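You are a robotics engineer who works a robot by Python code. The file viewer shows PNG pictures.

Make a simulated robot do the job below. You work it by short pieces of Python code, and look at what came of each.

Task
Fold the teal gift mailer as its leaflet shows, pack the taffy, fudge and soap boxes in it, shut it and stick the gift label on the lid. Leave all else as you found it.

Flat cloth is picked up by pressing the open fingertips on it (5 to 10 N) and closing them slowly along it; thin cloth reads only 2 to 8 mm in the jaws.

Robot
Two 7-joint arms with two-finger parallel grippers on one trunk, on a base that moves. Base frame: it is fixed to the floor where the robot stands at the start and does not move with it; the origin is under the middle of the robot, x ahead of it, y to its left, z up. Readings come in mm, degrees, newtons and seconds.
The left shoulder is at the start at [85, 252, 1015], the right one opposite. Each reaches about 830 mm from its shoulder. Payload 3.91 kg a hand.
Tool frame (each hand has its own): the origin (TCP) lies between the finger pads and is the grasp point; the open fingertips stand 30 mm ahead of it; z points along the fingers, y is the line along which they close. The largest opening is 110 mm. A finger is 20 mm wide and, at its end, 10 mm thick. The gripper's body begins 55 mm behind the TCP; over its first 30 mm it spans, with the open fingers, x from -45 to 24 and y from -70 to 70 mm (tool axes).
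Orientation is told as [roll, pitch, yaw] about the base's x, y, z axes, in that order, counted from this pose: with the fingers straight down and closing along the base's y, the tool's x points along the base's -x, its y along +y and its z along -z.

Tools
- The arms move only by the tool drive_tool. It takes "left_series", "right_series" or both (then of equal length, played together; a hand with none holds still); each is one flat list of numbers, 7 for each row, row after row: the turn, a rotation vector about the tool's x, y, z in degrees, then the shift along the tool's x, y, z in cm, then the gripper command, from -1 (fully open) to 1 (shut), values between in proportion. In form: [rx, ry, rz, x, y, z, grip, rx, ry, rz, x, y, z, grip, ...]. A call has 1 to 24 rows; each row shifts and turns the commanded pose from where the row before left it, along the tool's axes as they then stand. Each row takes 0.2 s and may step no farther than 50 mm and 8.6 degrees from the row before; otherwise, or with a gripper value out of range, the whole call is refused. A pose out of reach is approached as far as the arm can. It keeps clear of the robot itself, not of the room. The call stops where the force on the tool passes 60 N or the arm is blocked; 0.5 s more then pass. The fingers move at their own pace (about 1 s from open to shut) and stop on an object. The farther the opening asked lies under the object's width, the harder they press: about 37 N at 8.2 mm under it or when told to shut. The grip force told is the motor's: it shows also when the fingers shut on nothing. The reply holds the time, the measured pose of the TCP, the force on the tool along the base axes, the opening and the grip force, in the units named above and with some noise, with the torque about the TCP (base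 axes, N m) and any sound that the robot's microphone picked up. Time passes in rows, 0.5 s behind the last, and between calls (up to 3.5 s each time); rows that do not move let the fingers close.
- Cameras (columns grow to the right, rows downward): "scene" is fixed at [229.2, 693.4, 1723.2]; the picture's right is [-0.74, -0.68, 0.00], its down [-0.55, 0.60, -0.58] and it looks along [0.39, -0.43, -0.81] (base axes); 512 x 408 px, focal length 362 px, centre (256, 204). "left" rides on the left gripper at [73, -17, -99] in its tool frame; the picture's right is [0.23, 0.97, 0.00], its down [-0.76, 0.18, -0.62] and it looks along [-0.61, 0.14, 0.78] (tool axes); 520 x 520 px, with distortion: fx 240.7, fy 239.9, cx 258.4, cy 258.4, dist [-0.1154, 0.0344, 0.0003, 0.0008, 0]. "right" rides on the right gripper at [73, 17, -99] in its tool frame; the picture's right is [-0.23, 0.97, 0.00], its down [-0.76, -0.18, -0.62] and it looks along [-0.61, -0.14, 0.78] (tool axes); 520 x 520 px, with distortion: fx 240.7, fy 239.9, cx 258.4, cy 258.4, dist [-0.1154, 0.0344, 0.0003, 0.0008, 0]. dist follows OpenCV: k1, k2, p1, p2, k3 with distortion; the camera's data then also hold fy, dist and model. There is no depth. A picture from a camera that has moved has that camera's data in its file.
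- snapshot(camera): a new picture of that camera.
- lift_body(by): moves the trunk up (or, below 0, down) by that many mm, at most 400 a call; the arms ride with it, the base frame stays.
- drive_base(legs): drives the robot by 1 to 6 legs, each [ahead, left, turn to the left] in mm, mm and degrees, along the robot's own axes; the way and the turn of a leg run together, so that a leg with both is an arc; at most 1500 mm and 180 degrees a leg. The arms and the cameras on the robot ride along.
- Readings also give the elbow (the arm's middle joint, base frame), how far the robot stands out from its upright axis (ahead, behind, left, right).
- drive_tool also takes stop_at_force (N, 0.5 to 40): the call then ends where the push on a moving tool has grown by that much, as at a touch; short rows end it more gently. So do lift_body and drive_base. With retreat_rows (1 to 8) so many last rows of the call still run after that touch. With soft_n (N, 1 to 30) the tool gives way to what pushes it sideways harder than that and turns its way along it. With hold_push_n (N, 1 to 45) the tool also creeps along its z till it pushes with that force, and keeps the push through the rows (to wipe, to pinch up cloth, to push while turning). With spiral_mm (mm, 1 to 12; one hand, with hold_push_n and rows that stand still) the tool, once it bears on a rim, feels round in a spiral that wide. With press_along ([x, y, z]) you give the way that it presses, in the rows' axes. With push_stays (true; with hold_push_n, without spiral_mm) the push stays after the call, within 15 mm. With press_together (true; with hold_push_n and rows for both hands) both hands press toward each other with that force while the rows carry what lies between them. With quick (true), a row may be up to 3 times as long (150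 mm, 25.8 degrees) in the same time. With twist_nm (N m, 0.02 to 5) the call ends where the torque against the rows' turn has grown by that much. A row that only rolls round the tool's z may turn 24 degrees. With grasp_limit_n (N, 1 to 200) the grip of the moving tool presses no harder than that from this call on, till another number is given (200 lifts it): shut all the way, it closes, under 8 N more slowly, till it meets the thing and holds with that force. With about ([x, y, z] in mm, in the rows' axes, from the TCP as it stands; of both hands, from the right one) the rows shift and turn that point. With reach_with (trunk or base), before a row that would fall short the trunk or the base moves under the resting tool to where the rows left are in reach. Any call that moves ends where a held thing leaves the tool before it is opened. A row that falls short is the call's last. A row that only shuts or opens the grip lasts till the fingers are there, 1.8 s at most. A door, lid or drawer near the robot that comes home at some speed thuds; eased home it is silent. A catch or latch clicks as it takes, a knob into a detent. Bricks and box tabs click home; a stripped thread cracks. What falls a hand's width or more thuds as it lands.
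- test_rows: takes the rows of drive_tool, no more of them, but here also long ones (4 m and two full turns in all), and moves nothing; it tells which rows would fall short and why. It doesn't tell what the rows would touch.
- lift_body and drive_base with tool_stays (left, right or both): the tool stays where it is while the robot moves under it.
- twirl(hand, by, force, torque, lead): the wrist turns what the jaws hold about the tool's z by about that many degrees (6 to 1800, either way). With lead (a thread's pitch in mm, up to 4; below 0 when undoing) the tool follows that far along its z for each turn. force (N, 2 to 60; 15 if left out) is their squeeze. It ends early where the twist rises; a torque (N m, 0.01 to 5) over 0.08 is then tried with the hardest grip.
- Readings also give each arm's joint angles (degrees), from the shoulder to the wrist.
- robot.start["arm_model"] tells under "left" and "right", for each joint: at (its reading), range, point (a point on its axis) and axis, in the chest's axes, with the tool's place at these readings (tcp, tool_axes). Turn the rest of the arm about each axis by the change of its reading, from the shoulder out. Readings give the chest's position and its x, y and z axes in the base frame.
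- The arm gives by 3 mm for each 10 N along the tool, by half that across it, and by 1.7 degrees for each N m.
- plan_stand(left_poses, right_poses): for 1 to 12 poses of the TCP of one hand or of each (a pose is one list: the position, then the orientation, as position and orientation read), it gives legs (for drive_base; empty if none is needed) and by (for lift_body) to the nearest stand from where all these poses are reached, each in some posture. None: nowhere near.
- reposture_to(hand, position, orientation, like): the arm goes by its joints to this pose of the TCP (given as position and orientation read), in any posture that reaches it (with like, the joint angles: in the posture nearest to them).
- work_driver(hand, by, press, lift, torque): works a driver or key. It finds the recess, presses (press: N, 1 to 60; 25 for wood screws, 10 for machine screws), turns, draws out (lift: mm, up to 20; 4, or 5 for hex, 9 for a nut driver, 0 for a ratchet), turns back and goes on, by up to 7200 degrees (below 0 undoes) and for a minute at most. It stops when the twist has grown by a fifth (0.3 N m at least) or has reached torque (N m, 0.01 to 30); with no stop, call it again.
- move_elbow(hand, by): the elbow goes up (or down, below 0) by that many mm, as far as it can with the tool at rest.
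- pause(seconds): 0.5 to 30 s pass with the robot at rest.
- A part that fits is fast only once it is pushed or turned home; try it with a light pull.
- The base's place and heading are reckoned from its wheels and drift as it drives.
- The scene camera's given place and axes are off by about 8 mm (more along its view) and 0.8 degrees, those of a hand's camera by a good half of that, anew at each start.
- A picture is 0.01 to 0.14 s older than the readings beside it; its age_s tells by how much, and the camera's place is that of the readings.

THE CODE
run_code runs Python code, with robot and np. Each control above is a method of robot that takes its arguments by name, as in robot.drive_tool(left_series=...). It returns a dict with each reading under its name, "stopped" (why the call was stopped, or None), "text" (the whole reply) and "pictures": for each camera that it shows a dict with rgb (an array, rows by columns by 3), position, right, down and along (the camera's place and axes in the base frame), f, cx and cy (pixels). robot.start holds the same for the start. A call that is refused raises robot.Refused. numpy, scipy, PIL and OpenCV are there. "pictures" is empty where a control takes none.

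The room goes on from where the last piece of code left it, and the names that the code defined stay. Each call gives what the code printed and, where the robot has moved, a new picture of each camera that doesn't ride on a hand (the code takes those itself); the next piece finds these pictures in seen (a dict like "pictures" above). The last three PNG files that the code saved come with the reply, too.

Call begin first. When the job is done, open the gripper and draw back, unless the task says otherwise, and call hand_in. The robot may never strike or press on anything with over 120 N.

Request:
begin()

```text
The code runs in /workdir/runs/start0.
time_s: 0.0
left_position: [341.6, 435.0, 1070.8]
left_orientation: [0.0, 0.0, 0.1]
left_contact_force: [1.2, 0.0, -0.7]
left_moment: [-0.01, 0.01, 0.02]
left_finger_gap: 110.2
left_grip_force: 0.0
left_joint angles: [52.0, 116.8, 10.6, 114.0, 126.2, -103.5, 26.9]
left_elbow: [66.6, 547.3, 1172.2]
right_position: [431.5, 23.5, 1092.0]
right_orientation: [-0.1, 0.0, 0.0]
right_contact_force: [-0.4, 0.7, -0.1]
right_moment: [-0.01, 0.02, 0.04]
right_finger_gap: 110.0
right_grip_force: 0.0
right_joint angles: [145.3, 4.2, -67.0, 83.7, 109.5, -115.2, 88.0]
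right_elbow: [393.3, -249.6, 1139.7]
trunk travel left (down, up): [-275.0, 239.0]
robot x, y, heading: [-0.3, 2.3, 0.0]
stands out: [486.0, 319.0, 625.0, 320.0]
chest position: [68.8, -0.1, 1027.4]
chest axes: [[0.82, 0.0, -0.5723], [0.0, 1.0, 0.0], [0.5723, 0.0, 0.82]]
at 0 s; pictures: scene
```

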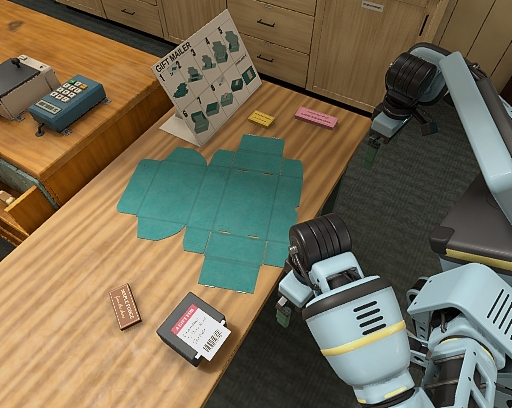

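```python
from PIL import Image
import cv2, json
for k,v in robot.start.items():
    if k not in('pictures','text'): print(k,v)
for k,v in robot.start['pictures'].items():
    print(k,{a:b for a,b in v.items() if a!='rgb'})
def snap(c,name=None,scale=2):
    r=robot.snapshot(camera=c); p=r['pictures'][c]
    im=Image.fromarray(p['rgb'])
    if scale!=1: im=im.resize((int(im.width*scale),int(im.height*scale)),Image.LANCZOS)
    im.save((name or c)+'.png')
    return p
P={}
for c in ['scene','left','right']:
    P[c]=snap(c)
    print(c,{a:b for a,b in P[c].items() if a!='rgb'})
```

```text
stopped None
time_s 0.0
left_position [341.6, 435.0, 1070.8]
left_orientation [0.0, 0.0, 0.1]
left_contact_force [1.2, 0.0, -0.7]
left_moment [-0.01, 0.01, 0.02]
left_finger_gap 110.2
left_grip_force 0.0
left_joint angles [52.0, 116.8, 10.6, 114.0, 126.2, -103.5, 26.9]
left_elbow [66.6, 547.3, 1172.2]
right_position [431.5, 23.5, 1092.0]
right_orientation [-0.1, 0.0, 0.0]
right_contact_force [-0.4, 0.7, -0.1]
right_moment [-0.01, 0.02, 0.04]
right_finger_gap 110.0
right_grip_force 0.0
right_joint angles [145.3, 4.2, -67.0, 83.7, 109.5, -115.2, 88.0]
right_elbow [393.3, -249.6, 1139.7]
trunk travel left (down, up) [-275.0, 239.0]
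robot x, y, heading [-0.3, 2.3, 0.0]
stands out [486.0, 319.0, 625.0, 320.0]
chest position [68.8, -0.1, 1027.4]
chest axes [[0.82, 0.0, -0.5723], [0.0, 1.0, 0.0], [0.5723, 0.0, 0.82]]
arm_model {'left': {'at': [52.0, 116.75, 10.64, 113.95, 126.19, -103.46, 26.86], 'range': [[-66.0, 170.0], [-23.0, 147.0], [-147.0, 147.0], [2.0, 144.0], [-164.0, 164.0], [-115.0, 115.0], [-172.0, 172.0]], 'point': [[20.0, 182.0, 0.0], [20.0, 252.0, 0.0], [-15.4, 341.2, 27.7], [-83.8, 546.7, 118.5], [-30.9, 527.0, 204.4], [89.9, 435.4, 348.1], [121.4, 435.4, 303.0]], 'axis': [[0.0, -1.0, 0.0], [0.6156, 0.0, 0.788], [0.3547, -0.893, -0.2771], [0.8053, 0.4424, -0.3948], [-0.5782, 0.4385, -0.688], [-0.3696, -0.8926, -0.2583], [-0.5728, -0.0001, 0.8197]], 'slides': [False, False, False, False, False, False, False], 'tcp': [198.7, 435.5, 192.4], 'tool_axes': [[-0.8197, -0.001, -0.5728], [-0.0009, 1.0, -0.0005], [0.5728, 0.0001, -0.8197]]}, 'right': {'at': [145.26, 4.23, -67.03, 83.7, 109.48, -115.17, 88.03], 'range': [[-66.0, 170.0], [-23.0, 147.0], [-147.0, 147.0], [2.0, 144.0], [-164.0, 164.0], [-115.0, 115.0], [-172.0, 172.0]], 'point': [[20.0, -182.0, 0.0], [20.0, -252.0, 0.0], [76.7, -259.4, 81.8], [200.7, -249.0, 281.1], [197.1, -165.3, 340.6], [151.6, 23.7, 417.2], [183.1, 23.7, 372.1]], 'axis': [[0.0, -1.0, 0.0], [0.8217, 0.0, -0.5699], [0.5684, -0.0737, 0.8195], [-0.7729, -0.3892, 0.5011], [-0.2179, 0.9045, 0.3665], [0.8196, -0.0343, 0.572], [0.5723, 0.0, -0.82]], 'slides': [False, False, False, False, False, False, False], 'tcp': [260.4, 23.7, 261.4], 'tool_axes': [[-0.82, -0.0001, -0.5723], [-0.0001, 1.0, 0.0], [0.5723, 0.0, -0.82]]}}
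scene {'position': array([ 229.2,  693.4, 1723.2]), 'right': array([-0.7375, -0.6754,  0.    ]), 'down': array([-0.5489,  0.5994, -0.5825]), 'along': array([ 0.3934, -0.4296, -0.8128]), 'f': 362.3, 'cx': 256.0, 'cy': 204.0, 'age_s': 0.025}
right {'position': array([ 358.5,   40.4, 1190.7]), 'right': array([ 2.268e-01,  9.740e-01, -1.000e-04]), 'down': array([ 0.7614, -0.1773,  0.6235]), 'along': array([ 0.6073, -0.1415, -0.7818]), 'f': 240.7, 'cx': 258.4, 'cy': 258.4, 'fy': 239.9, 'dist': array([-0.1154,  0.0344,  0.0003,  0.0008,  0.    ]), 'model': 'radial', 'age_s': 0.027}
left {'position': array([ 267.7,  418.5, 1169.7]), 'right': array([-2.295e-01,  9.733e-01, -8.000e-04]), 'down': array([0.7607, 0.1798, 0.6237]), 'along': array([ 0.6072,  0.1425, -0.7817]), 'f': 240.7, 'cx': 258.4, 'cy': 258.4, 'fy': 239.9, 'dist': array([-0.1154,  0.0344,  0.0003,  0.0008,  0.    ]), 'model': 'radial', 'age_s': 0.033}
scene {'position': array([ 229.2,  693.4, 1723.2]), 'right': array([-0.7375, -0.6754,  0.    ]), 'down': array([-0.5489,  0.5994, -0.5825]), 'along': array([ 0.3934, -0.4296, -0.8128]), 'f': 362.3, 'cx': 256.0, 'cy': 204.0, 'age_s': 0.025}
left {'position': array([ 267.7,  418.5, 1169.7]), 'right': array([-2.295e-01,  9.733e-01, -8.000e-04]), 'down': array([0.7607, 0.1798, 0.6237]), 'along': array([ 0.6072,  0.1425, -0.7817]), 'f': 240.7, 'cx': 258.4, 'cy': 258.4, 'fy': 239.9, 'dist': array([-0.1154,  0.0344,  0.0003,  0.0008,  0.    ]), 'model': 'radial', 'age_s': 0.033}
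right {'position': array([ 358.5,   40.4, 1190.7]), 'right': array([ 2.268e-01,  9.740e-01, -1.000e-04]), 'down': array([ 0.7614, -0.1773,  0.6235]), 'along': array([ 0.6073, -0.1415, -0.7818]), 'f': 240.7, 'cx': 258.4, 'cy': 258.4, 'fy': 239.9, 'dist': array([-0.1154,  0.0344,  0.0003,  0.0008,  0.    ]), 'model': 'radial', 'age_s': 0.027}
at 0 s; pictures: scene.png, left.png, right.png
```

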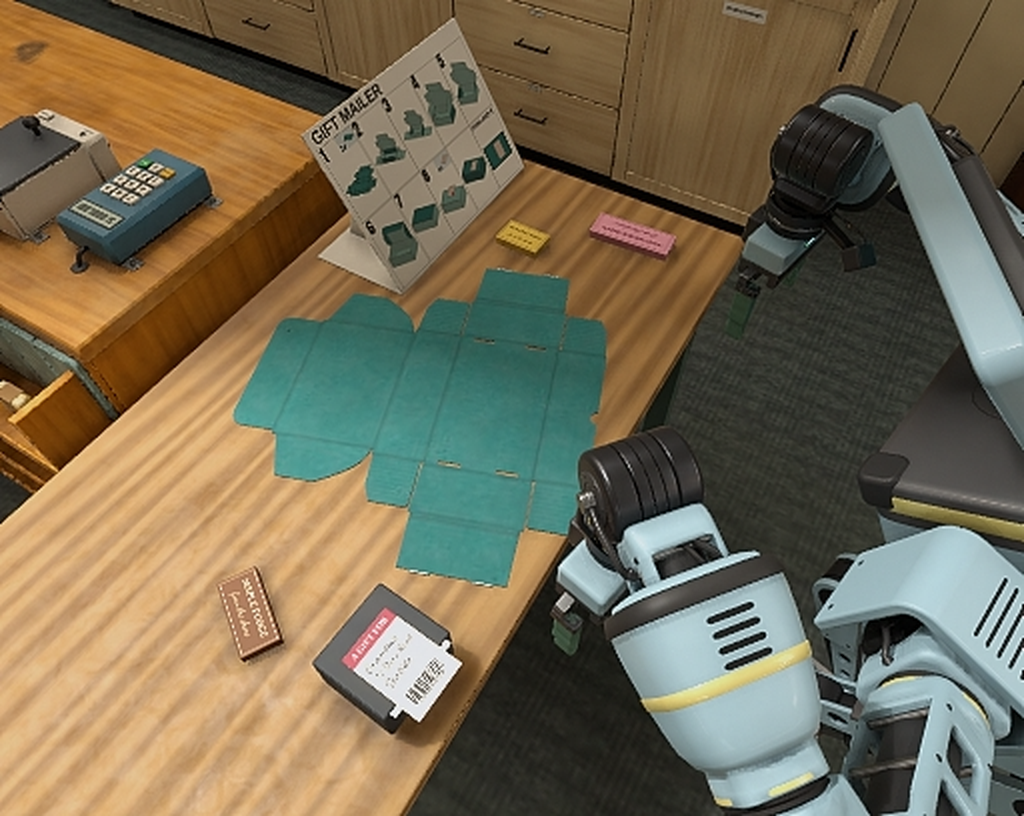

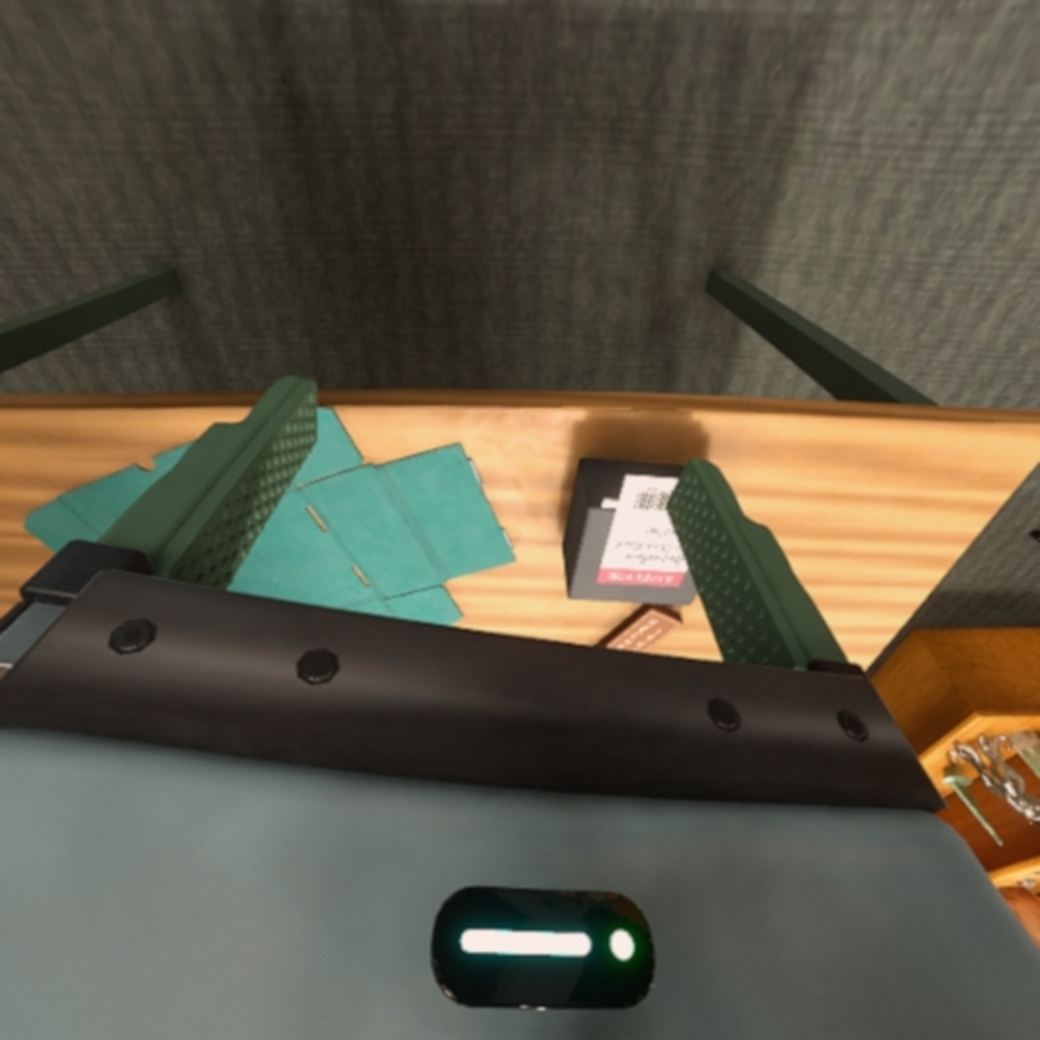

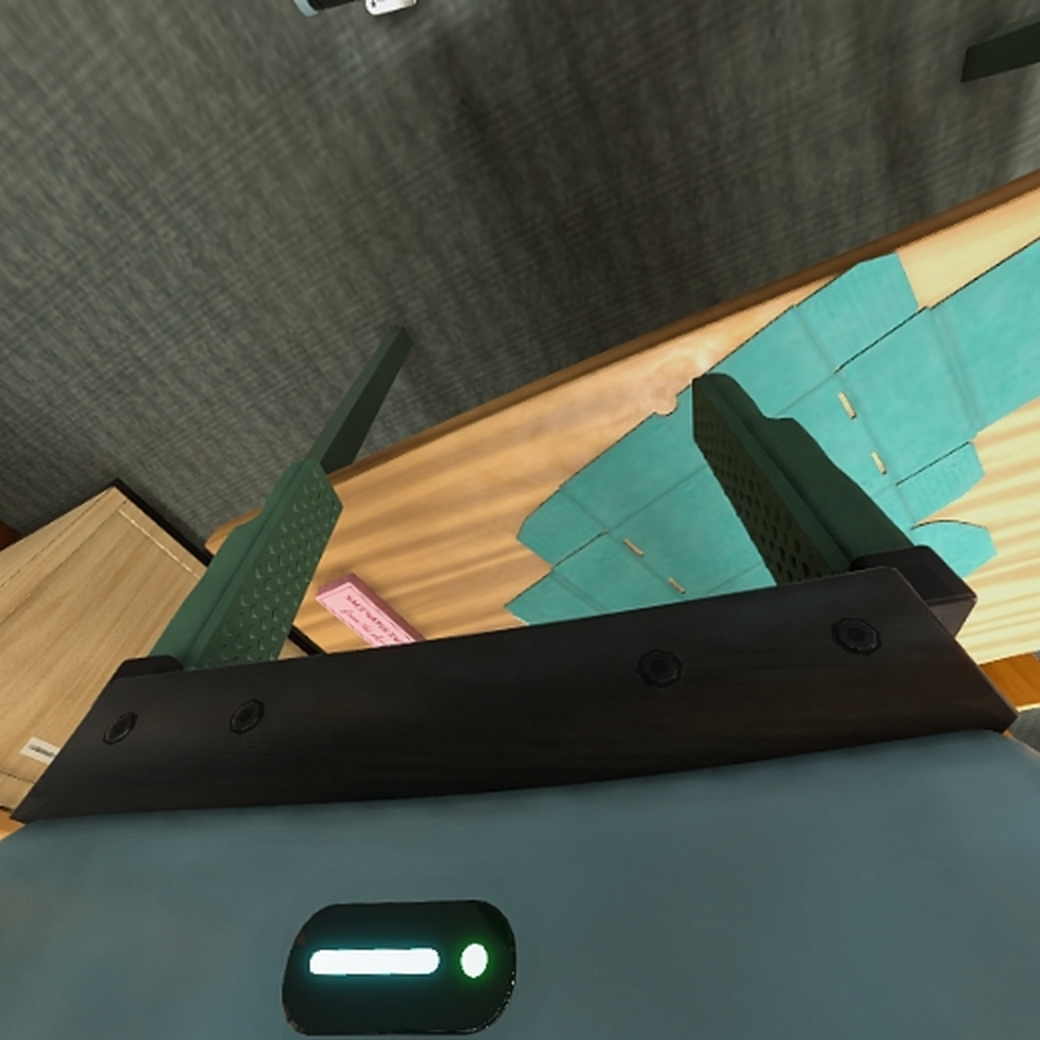

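```python
from scipy.spatial.transform import Rotation as Rot
np.set_printoptions(precision=1,suppress=True,linewidth=150)
def ray(p,u,v):
    if 'dist' in p and p['dist'] is not None:
        K=np.array([[p['f'],0,p['cx']],[0,p['fy'],p['cy']],[0,0,1]])
        x,y=cv2.undistortPointsIter(np.array([[[u,v]]],float),K,np.array(p['dist'],float),None,None,(3,100,1e-9))[0,0]
    else:
        x=(u-p['cx'])/p['f'];y=(v-p['cy'])/p['f']
    d=np.array(p['right'])*x+np.array(p['down'])*y+np.array(p['along'])
    return np.array(p['position'],float),d/np.linalg.norm(d)
def proj(p,X):
    X=np.atleast_2d(np.array(X,float))-p['position']
    x=X@p['right'];y=X@p['down'];z=X@p['along']
    x=x/z;y=y/z
    if 'dist' in p:
        k1,k2,p1,p2,k3=p['dist'];r2=x*x+y*y;s=1+k1*r2+k2*r2*r2+k3*r2**3
        x,y=x*s+2*p1*x*y+p2*(r2+2*x*x), y*s+p1*(r2+2*y*y)+2*p2*x*y
        return np.c_[x*p['f']+p['cx'],y*p['fy']+p['cy']]
    return np.c_[x*p['f']+p['cx'],y*p['f']+p['cy']]
def onz(p,u,v,z,s=1):
    o,d=ray(p,(u+.5)/s-.5,(v+.5)/s-.5); return o+d*(z-o[2])/d[2]
def tri(obs,s=1):
    A=np.zeros((3,3));b=np.zeros(3);R=[]
    for p,u,v in obs:
        o,d=ray(p,(u+.5)/s-.5,(v+.5)/s-.5);M=np.eye(3)-np.outer(d,d);A+=M;b+=M@o;R.append((o,M))
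    X=np.linalg.solve(A,b)
    return X,np.array([np.linalg.norm(M@(X-o)) for o,M in R])
S=P['scene'];L=P['left'];Rr=P['right']
print(tri([(S,398,569),(L,514,560)],2))
print(tri([(S,507,586),(L,461,444)],2))
print(tri([(S,593,417),(L,146,467),(Rr,666,408)],2))
print(tri([(S,448,464),(L,361,576),(Rr,879,463)],2))
print(tri([(S,507,474),(L,318,518),(Rr,847,405)],2))
print(tri([(S,536,348),(Rr,633,547)],2))
print(tri([(S,486,341),(Rr,676,585)],2))
```

```text
(array([617.8, 501.1, 789.3]), array([4.7, 4.7]))
(array([489.3, 420.4, 790.4]), array([2.5, 2.5]))
(array([572.7, 128.1, 800.2]), array([4.3, 4.4, 2.4]))
(array([678.4, 340.6, 797.7]), array([3.6, 4.4, 1.3]))
(array([602.6, 294.4, 798.5]), array([3.1, 3.5, 0.5]))
(array([733.6,  84.7, 796.8]), array([0.9, 0.9]))
(array([805.4, 130.6, 798.3]), array([1.3, 1.3]))
at 0 s; pictures: none, as the robot has not moved
```

```python
def topdown(p,z,x0,x1,y0,y1,res=1.0,name='top.png',grid=100):
    xs=np.arange(x1,x0,-res);ys=np.arange(y1,y0,-res)
    X,Y=np.meshgrid(xs,ys,indexing='ij')
    pts=np.c_[X.ravel(),Y.ravel(),np.full(X.size,z)]
    uv=proj(p,pts).astype(np.float32)
    im=cv2.remap(p['rgb'],uv[:,0].reshape(X.shape),uv[:,1].reshape(X.shape),cv2.INTER_CUBIC).copy()
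    if grid:
      for x in range(int(np.ceil(x0/grid))*grid,int(x1),grid):
        r=int((x1-x)/res);cv2.line(im,(0,r),(12,r),(255,255,255),1);cv2.putText(im,str(x),(14,r+4),0,0.4,(255,255,255),1)
        for y in range(int(np.ceil(y0/grid))*grid,int(y1),grid):
            c=int((y1-y)/res);cv2.drawMarker(im,(c,r),(255,255,255),cv2.MARKER_CROSS,6,1)
      for y in range(int(np.ceil(y0/grid))*grid,int(y1),grid):
        c=int((y1-y)/res);cv2.putText(im,str(y),(c-12,12),0,0.4,(255,255,255),1)
    Image.fromarray(im).save(name);return im
_=topdown(S,797,250,1400,-500,1000,1.25)
im=Image.fromarray(S['rgb']).crop((140,0,280,155));im.resize((im.width*7,im.height*7),Image.LANCZOS).save('leaf.png')
```

```text
at 0 s; pictures: top.png, leaf.png
```

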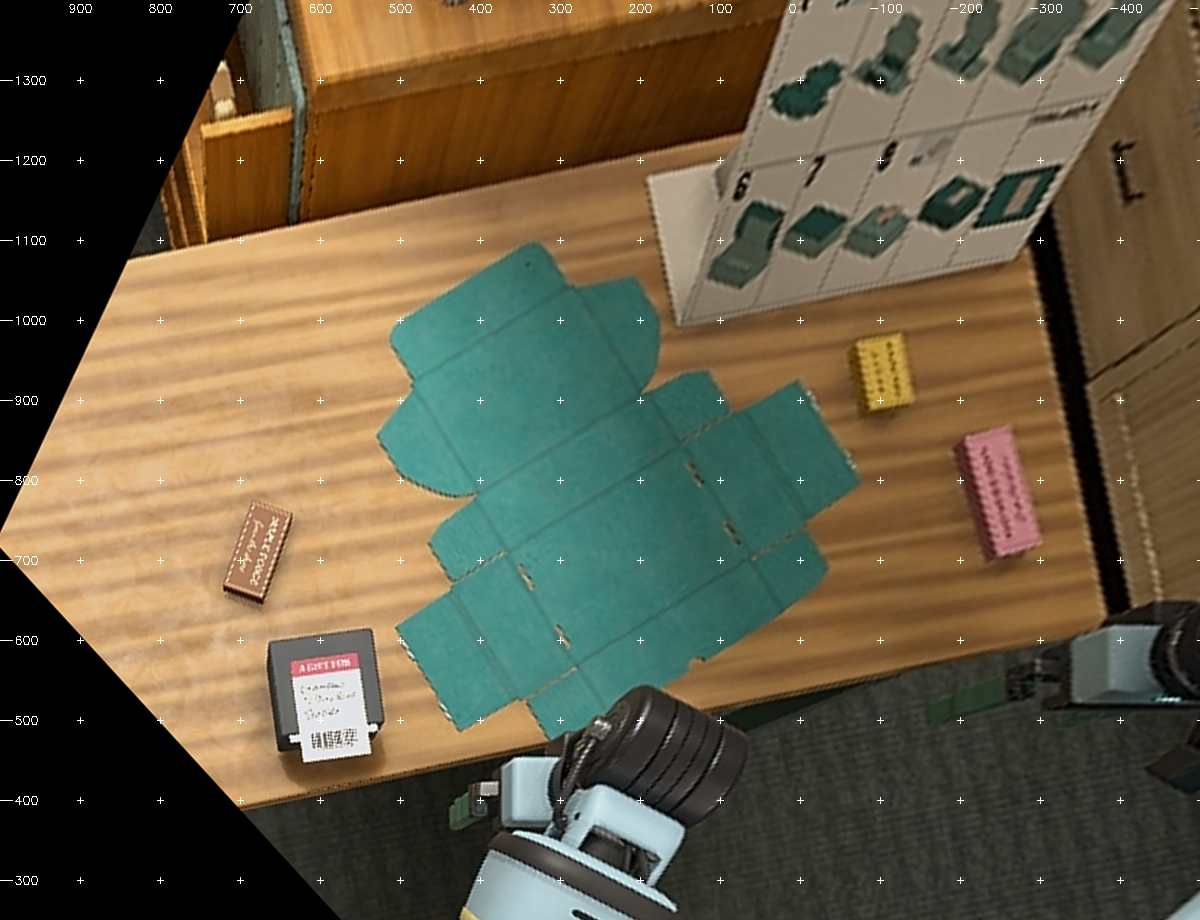

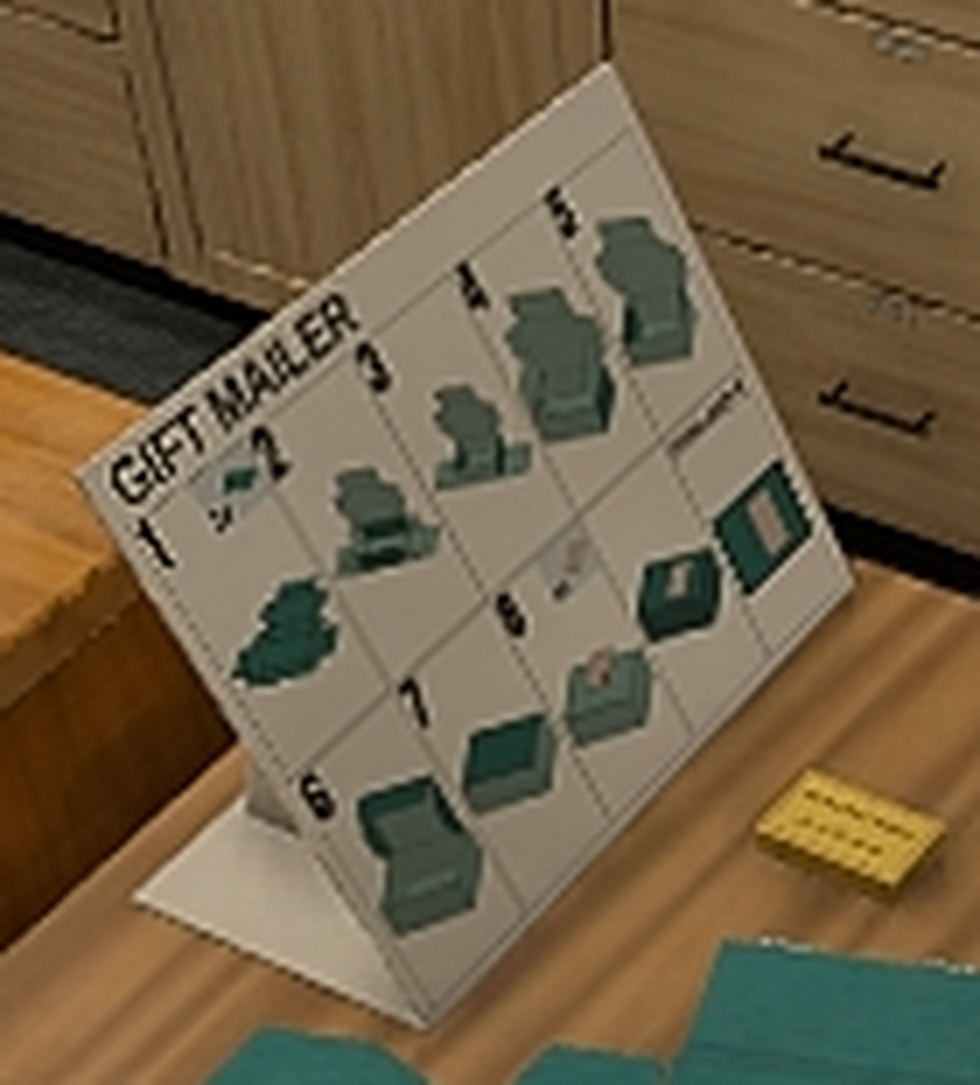

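```python
R0=np.diag([-1.,1,-1])
def o2R(o): return Rot.from_euler('xyz',o,degrees=True).as_matrix()@R0
def R2o(R): return Rot.from_matrix(R@R0.T).as_euler('xyz',degrees=True)
def unit(v): v=np.array(v,float);return v/np.linalg.norm(v)
def Rzy(z,y):
    z=unit(z);y=np.array(y,float);y=unit(y-z*(y@z));return np.c_[np.cross(y,z),y,z]
def Rzx(z,x):
    z=unit(z);x=np.array(x,float);x=unit(x-z*(x@z));return np.c_[x,np.cross(z,x),z]
ST={'last':robot.start}
G={'left':-1.,'right':-1.}
def gap2g(mm): return float(np.clip(1-2*mm/110,-1,1))
def upd(r):
    if 'left_position' in r: ST['last']=r
    return r
def pose(h):
    r=ST['last'];return np.array(r[h+'_position'],float),o2R(r[h+'_orientation'])
def brief(r=None,hs=('left','right')):
    r=r or ST['last']
    for h in hs:
        print(h[0].upper(),'p',r[h+'_position'],'o',r[h+'_orientation'],'F',r[h+'_contact_force'],'gap',r[h+'_finger_gap'],'gf',r[h+'_grip_force'])
    if r.get('stopped'): print('STOPPED:',r['stopped'])
    for k in r:
        if 'sound' in k or 'heard' in k: print(k,r[k])
def mkrows(p0,Ra,poses):
    rows=[]
    for p,R,g in poses:
        rv=Rot.from_matrix(Ra.T@R).as_rotvec(degrees=True);sh=Ra.T@(p-p0)/10
        rows.append([*rv,*sh,g]);p0,Ra=p,R
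    return rows
def interp(p0,Ra,p1,Rb,g,step=30,astep=7,n=None):
    p1=np.array(p1,float);rv=Rot.from_matrix(Ra.T@Rb).as_rotvec()
    if n is None: n=max(1,int(np.ceil(np.linalg.norm(p1-p0)/step)),int(np.ceil(np.degrees(np.linalg.norm(rv))/astep)))
    return [(p0+(p1-p0)*i/n,Ra@Rot.from_rotvec(rv*i/n).as_matrix(),g) for i in range(1,n+1)]
def flat(rows): return [float(x) for r in rows for x in r]
def test(h,wps):
    p0,Ra=pose(h)
    rows=mkrows(p0,Ra,[(np.array(p,float),R,G[h]) for p,R in wps])
    r=robot.test_rows(**{h+'_series':flat(rows)});print(r['text']);return r
# leaflet reading pose
nL=unit([0.98,0.19,0])
Rt=Rzx(nL*np.cos(np.radians(25))+np.array([0,0,-np.sin(np.radians(25))]),[0,0,-1])
print(R2o(Rt))
r=test('right',[([850,-80,1080],Rt)])
Rt2=Rzx(nL*np.cos(np.radians(25))+np.array([0,0,-np.sin(np.radians(25))]),[0,0,1])
r=test('right',[([850,-80,1000],Rt2)])
print(r.keys())
```

```text
[  0. -65.  11.]
every row is in reach
right hand would fall short: row 1 (row 1: the arm would meet the robot's body; short by 5.0 mm and 2.0 degrees; another posture of the arm reaches the last pose; with reach_with the robot looks for a place from which the rows are in reach)
dict_keys(['stopped', 'text', 'right hand would fall short', 'pictures'])
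at 0 s; pictures: scene
```

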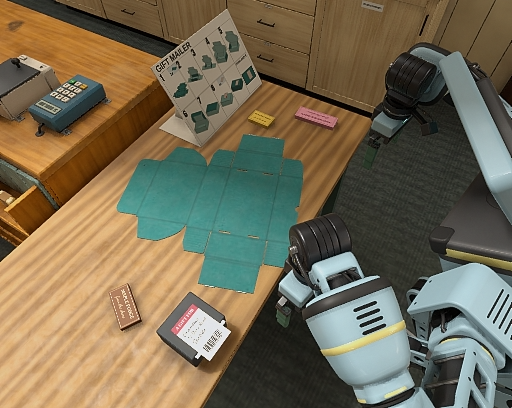

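```python
CMD={}
def cpose(h):
    p,R=pose(h)
    if h in CMD:
        pc,Rc=CMD[h]
        if np.linalg.norm(pc-p)<4 and Rot.from_matrix(Rc.T@R).magnitude()<np.radians(2): return pc,Rc
    return p,R
def play(paths,**kw):
    # paths: {hand:[(p,R,g),...]}
    n=max(len(v) for v in paths.values())
    paths={h:list(v)+[v[-1]]*(n-len(v)) for h,v in paths.items()}
    for i in range(0,n,24):
        a={}
        for h,v in paths.items():
            p0,Ra=pose(h) if i==0 else v[i-1][:2]
            a[h+'_series']=flat(mkrows(p0,Ra,v[i:i+24]))
        r=upd(robot.drive_tool(**a,**kw))
        for h,v in paths.items(): G[h]=v[min(i+23,n-1)][2]
        if r['stopped']: break
    return r
def go(h,p=None,R=None,g=None,step=30,astep=7,n=None,hold=0,**kw):
    p0,Ra=pose(h)
    p=p0 if p is None else np.array(p,float);R=Ra if R is None else R;g=G[h] if g is None else g
    path=interp(p0,Ra,p,R,g,step,astep,n)
    r=play({h:path+[path[-1]]*hold},**kw);return r
r=go('right',[850,-80,1080],Rt);print(r['text'])
p=snap('right',scale=2)
```

```text
time_s: 3.5
left_position: [341.9, 434.9, 1071.2]
left_orientation: [0.0, -0.1, 0.1]
left_contact_force: [-0.3, 0.2, 0.3]
left_moment: [0.01, 0.01, -0.01]
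left_finger_gap: 110.2
left_grip_force: 0.0
left_joint angles: [52.0, 116.8, 10.6, 113.9, 126.2, -103.4, 26.8]
left_elbow: [67.5, 545.1, 1171.2]
right_position: [848.7, -80.5, 1078.9]
right_orientation: [-0.3, -65.0, 11.3]
right_contact_force: [-0.5, 0.1, 0.6]
right_moment: [0.01, 0.03, 0.0]
right_finger_gap: 110.0
right_grip_force: 0.0
right_joint angles: [135.7, 4.0, -80.6, 35.5, 60.3, -44.7, 29.7]
right_elbow: [410.9, -242.5, 1080.4]
right joints allow a turn about the tool's z of: [150.0, -200.0]
trunk travel left (down, up): [-275.0, 239.0]
robot x, y, heading: [-0.2, 2.3, 0.0]
stands out: [892.0, 319.0, 625.0, 318.0]
chest position: [68.9, -0.2, 1027.3]
chest axes: [[0.82, 0.0, -0.5724], [0.0001, 1.0, 0.0001], [0.5724, -0.0001, 0.82]]
at 4 s; pictures: scene, right.png
```

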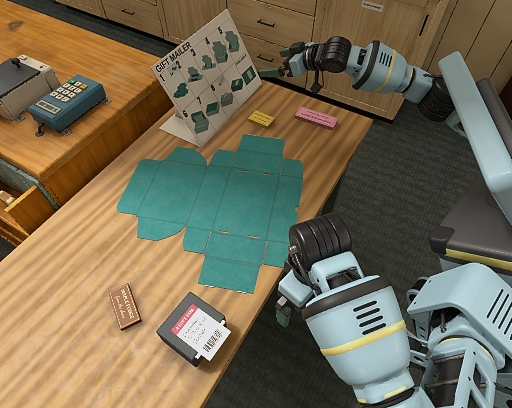

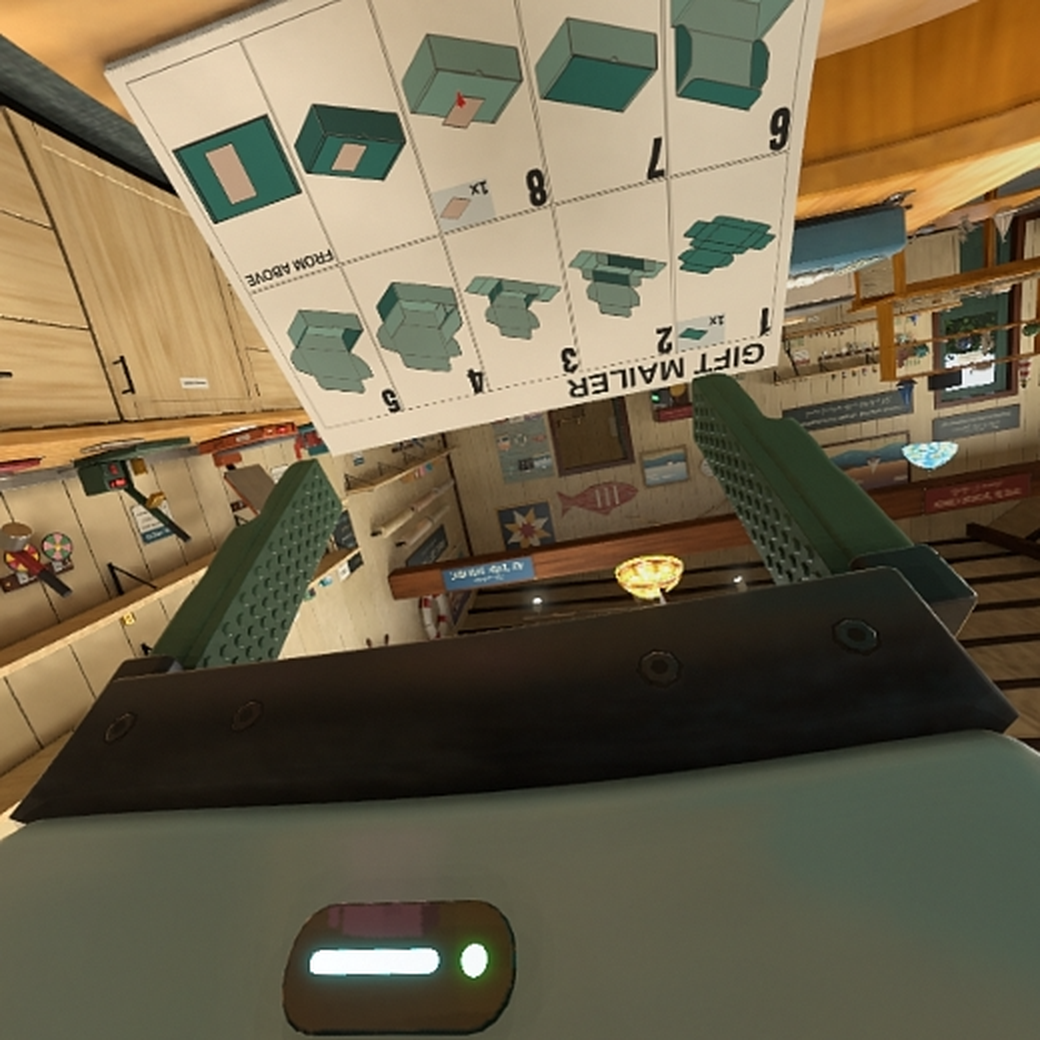

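```python
TL=tri([(S,302,133),(p,778,366)],2);TR=tri([(S,455,18),(p,332,456)],2);BR=tri([(S,523,166),(p,105,68)],2)
print(TL,TR,BR)
TL,TR,BR=TL[0],TR[0],BR[0]
lu=TR-TL;lv=BR-TR;print(np.linalg.norm(lu),np.linalg.norm(lv))
ln=unit(np.cross(lu,lv));print(ln*100)
def rect(p,O,U,V,w,h,name=None):
    a,b=np.meshgrid(np.linspace(0,1,w),np.linspace(0,1,h))
    pts=O+a.reshape(-1,1)*U+b.reshape(-1,1)*V
    uv=proj(p,pts).astype(np.float32)
    im=cv2.remap(p['rgb'],uv[:,0].reshape(h,w),uv[:,1].reshape(h,w),cv2.INTER_CUBIC)
    if name: Image.fromarray(im).save(name)
    return im
_=rect(p,TL,lu,lv,1400,1000,'leaf.png')
```

```text
(array([1131.6,  184.5, 1066.1]), array([3.3, 3.3])) (array([1220.3, -233.5, 1062.1]), array([0.3, 0.3])) (array([1080.7, -268.7,  790.7]), array([3., 3.]))
427.262800281166 307.2131334095675
[ 86.3  18.8 -46.8]
at 4 s; pictures: leaf.png
```

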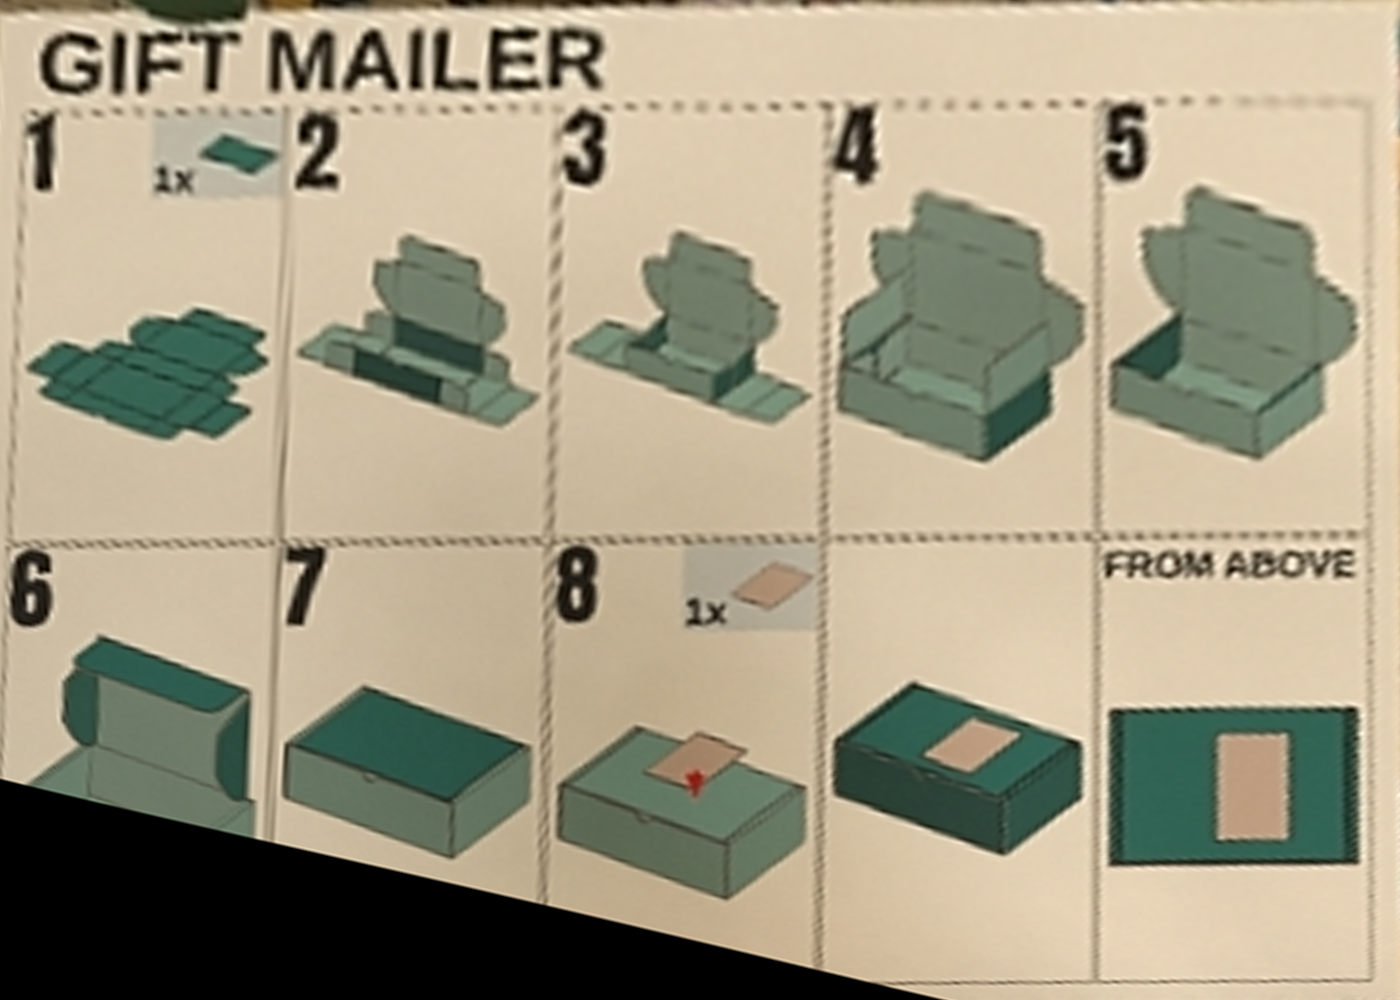

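```python
Rt=o2R([-25,15,0])
test('left',[([420,400,1000],Rt)])
r=go('left',[420,400,1000],Rt);brief()
pl=snap('left')
```

```text
every row is in reach
L p [419.9, 401.0, 997.3] o [-25.1, 15.2, 0.0] F [-0.6, 0.4, 0.1] gap 110.2 gf 0.1
R p [849.4, -81.1, 1078.8] o [-0.1, -65.0, 11.1] F [-0.7, -0.3, 0.2] gap 110.0 gf 0.1
at 5 s; pictures: scene, left.png
```

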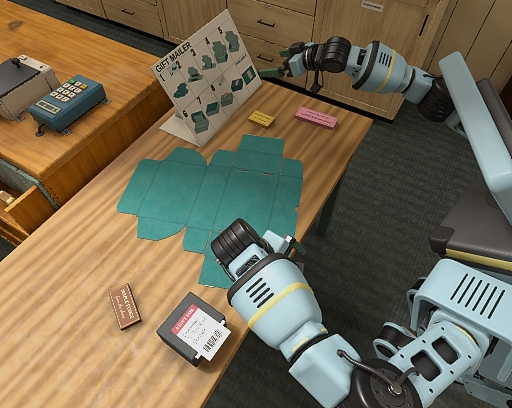

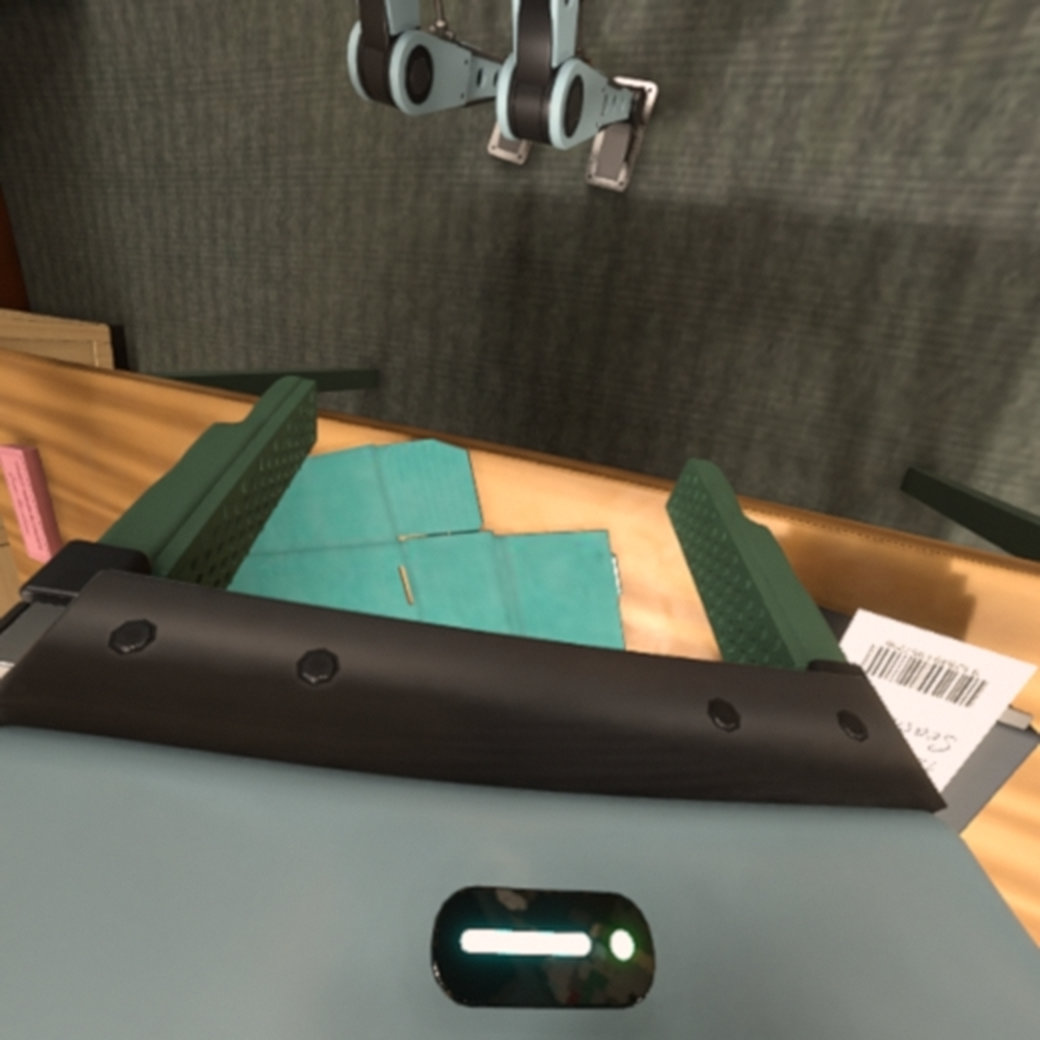

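```python
r=go('right',[520,-220,1080],o2R([0,0,0]));brief()
r=go('left',[480,280,1080],o2R([0,0,0]));brief()
r=upd(robot.drive_base(legs=[[0,0,12],[227,38,0]]));print(r['text'])
```

```text
L p [419.4, 401.1, 997.5] o [-24.9, 15.1, 0.0] F [-0.5, -0.5, 0.0] gap 110.2 gf 0.0
R p [520.7, -219.0, 1082.1] o [0.2, 0.0, 0.1] F [-0.8, -0.5, -0.4] gap 110.0 gf 0.1
L p [480.3, 279.1, 1082.5] o [-0.1, -0.1, 0.0] F [0.0, 0.1, 0.2] gap 110.2 gf 0.0
R p [521.1, -219.1, 1082.1] o [0.2, 0.1, 0.1] F [-0.4, -0.1, -0.9] gap 110.0 gf 0.2
time_s: 12.2
left_position: [622.1, 461.0, 1081.4]
left_orientation: [-0.3, 0.0, 12.2]
left_contact_force: [0.4, -0.4, -0.3]
left_moment: [0.02, 0.04, 0.0]
left_finger_gap: 110.2
left_grip_force: 0.0
left_joint angles: [6.9, 138.7, 47.8, 96.4, 132.4, -92.2, 38.7]
left_elbow: [337.4, 580.1, 1237.7]
right_position: [770.0, -16.7, 1080.6]
right_orientation: [0.2, 0.1, 12.4]
right_contact_force: [0.9, -0.1, 0.4]
right_moment: [-0.05, 0.0, 0.02]
right_finger_gap: 110.0
right_grip_force: 0.0
right_joint angles: [151.2, 37.4, -83.5, 86.6, 111.0, -112.7, 54.6]
right_elbow: [636.0, -260.1, 1142.0]
trunk travel left (down, up): [-274.0, 240.0]
robot x, y, heading: [212.8, 83.7, 12.5]
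stands out: [574.0, 319.0, 537.0, 502.0]
chest position: [280.0, 100.7, 1026.4]
chest axes: [[0.8005, 0.1745, -0.5733], [-0.213, 0.977, -0.0001], [0.5602, 0.1222, 0.8193]]
at 12 s; pictures: scene
```

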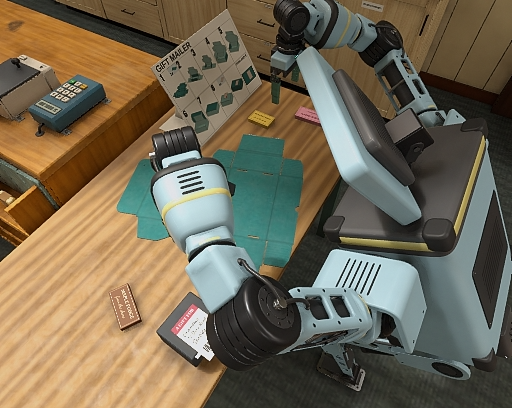

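```python
WY=np.radians(12.0);WR=Rot.from_euler('z',WY).as_matrix();WO=WR@np.array([527.,0,0])
def toW(p): return WR.T@(np.array(p,float)-WO)
def toB(p): return WR@np.array(p,float)+WO
def camW(p):
    q=dict(p);q['position']=toW(p['position'])
    for k in('right','down','along'): q[k]=WR.T@np.array(p[k])
    return q
def pose(h,r=None):
    r=r or ST['last'];return toW(r[h+'_position']),WR.T@o2R(r[h+'_orientation'])
def force(h,r=None):
    r=r or ST['last'];return WR.T@np.array(r[h+'_contact_force'])
def brief(r=None,hs=('left','right')):
    r=r or ST['last']
    for h in hs:
        p,R=pose(h,r)
        print(h[0].upper(),'p',p,'o',R2o(R),'F',force(h,r),'gap',r[h+'_finger_gap'],'gf',r[h+'_grip_force'],'q',np.round(r[h+'_joint angles']).astype(int))
    if r.get('stopped'): print('STOPPED:',r['stopped'])
    for l in r['text'].split('\n'):
        if any(w in l for w in('sound','heard','click','thud','short','micro')): print('  >>',l)
PICS=[]
def snap(c,name=None,scale=2,flip=False,save=True):
    r=upd(robot.snapshot(camera=c)); p=camW(r['pictures'][c]);p['cam']=c
    p['poses']={h:pose(h) for h in('left','right')}
    if save:
        im=Image.fromarray(p['rgb'])
        if scale!=1: im=im.resize((int(im.width*scale),int(im.height*scale)),Image.LANCZOS)
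        if flip: im=im.rotate(180)
        im.save((name or c)+'.png')
    PICS.append(p);p['id']=len(PICS)-1
    return p
S0=camW(S)
TLw=toW(TL);luw=WR.T@lu;lvw=WR.T@lv;lnw=WR.T@ln
print(TLw,luw,lvw,lnw*100)
brief()
r=upd(robot.lift_body(by=100));print(r['text'])
```

```text
[ 618.3  -54.8 1066.1] [  -0.2 -427.2   -4. ] [-143.9   -5.4 -271.4] [ 88.3   0.4 -46.8]
L p [ 177.4  321.6 1081.4] o [-0.3  0.   0.2] F [ 0.3 -0.5 -0.3] gap 110.2 gf 0.0 q [  7 139  48  96 132 -92  39]
R p [ 222.7 -176.4 1080.6] o [0.2 0.1 0.4] F [ 0.9 -0.3  0.4] gap 110.0 gf 0.0 q [ 151   37  -84   87  111 -113   55]
time_s: 14.0
left_position: [622.5, 459.6, 1180.5]
left_orientation: [-0.3, 0.0, 12.2]
left_contact_force: [-0.9, -0.1, 0.2]
left_moment: [-0.01, -0.02, 0.0]
left_finger_gap: 110.2
left_grip_force: 0.1
left_joint angles: [2.4, 142.8, 43.0, 92.2, 135.7, -90.5, 34.4]
left_elbow: [329.0, 556.6, 1346.4]
right_position: [770.3, -16.3, 1180.1]
right_orientation: [0.1, 0.2, 12.4]
right_contact_force: [0.6, -0.1, 0.7]
right_moment: [0.0, -0.01, 0.05]
right_finger_gap: 110.0
right_grip_force: 0.1
right_joint angles: [143.1, 34.9, -80.1, 81.6, 107.8, -115.5, 52.4]
right_elbow: [626.7, -254.1, 1230.0]
trunk travel left (down, up): [-374.0, 140.0]
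robot x, y, heading: [213.2, 83.8, 12.5]
stands out: [574.0, 300.0, 518.0, 492.0]
chest position: [266.5, 97.5, 1118.6]
chest axes: [[0.853, 0.1859, -0.4877], [-0.213, 0.977, -0.0001], [0.4765, 0.1039, 0.873]]
at 14 s; pictures: scene
```

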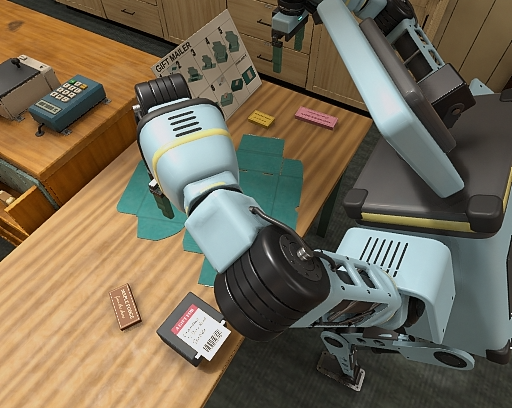

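```python
def test(h,wps):
    p0,Ra=pose(h)
    rows=mkrows(p0,Ra,[(np.array(p,float),R,G[h]) for p,R in wps])
    r=robot.test_rows(**{h+'_series':flat(rows)});print(h,r['text']);return 'every row' in r['text']
Rl=Rzx(lnw,[0,0,-1])
def lp(a,b,d): return TLw+a*luw+b*lvw-lnw*d
LV=[]
wps=[(lp(a,b,85),Rl) for a,b in[(0.25,0.05),(0.55,0.05),(0.8,0.05),(0.8,0.45),(0.5,0.45),(0.2,0.45)]]
print([w[0] for w in wps])
test('right',wps)
```

```text
[array([ 535.9, -162.3, 1091.4]), array([ 535.9, -290.4, 1090.2]), array([ 535.8, -397.2, 1089.2]), array([ 478.3, -399.4,  980.6]), array([ 478.3, -271.2,  981.8]), array([ 478.4, -143.1,  983. ])]
right every row is in reach
at 14 s; pictures: scene
```

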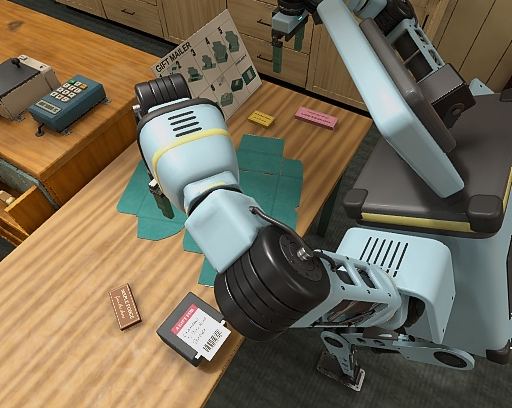

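```python
ims=[]
for w,R in wps:
    r=go('right',w,R,hold=1)
    if r['stopped']: brief();break
    LV.append(snap('right',save=False))
brief()
def cropv(p,a0,a1,b0,b1,s=5):
    return rect(p,TLw+a0*luw+b0*lvw,(a1-a0)*luw,(b1-b0)*lvw,int((a1-a0)*427*s),int((b1-b0)*307*s))
Image.fromarray(np.hstack([cropv(LV[0],0,0.41,0.08,0.56,4),cropv(LV[1],0.38,0.8,0.08,0.56,4)])).save('a.png')
Image.fromarray(np.hstack([cropv(LV[2],0.58,1,0.08,0.56,4),cropv(LV[3],0.58,1,0.52,1.0,4)[:589]])).save('b.png')
Image.fromarray(np.hstack([cropv(LV[5],0,0.41,0.52,1,4),cropv(LV[4],0.38,0.8,0.52,1,4)])).save('c.png')
go('right',[300,-220,1080],o2R([0,-20,0]));
```

```text
L p [ 176.4  320.4 1181.4] o [-0.2 -0.1  0.2] F [ 0.1 -0.  -0.2] gap 110.2 gf 0.0 q [  2 143  43  92 136 -90  34]
R p [ 480.9 -143.5  980.9] o [ -0.4 -62.    0.5] F [ 0.4  0.  -0.6] gap 110.0 gf 0.1 q [112  28 -84  74  30 -52  64]
at 27 s; pictures: scene, a.png, b.png, c.png
```

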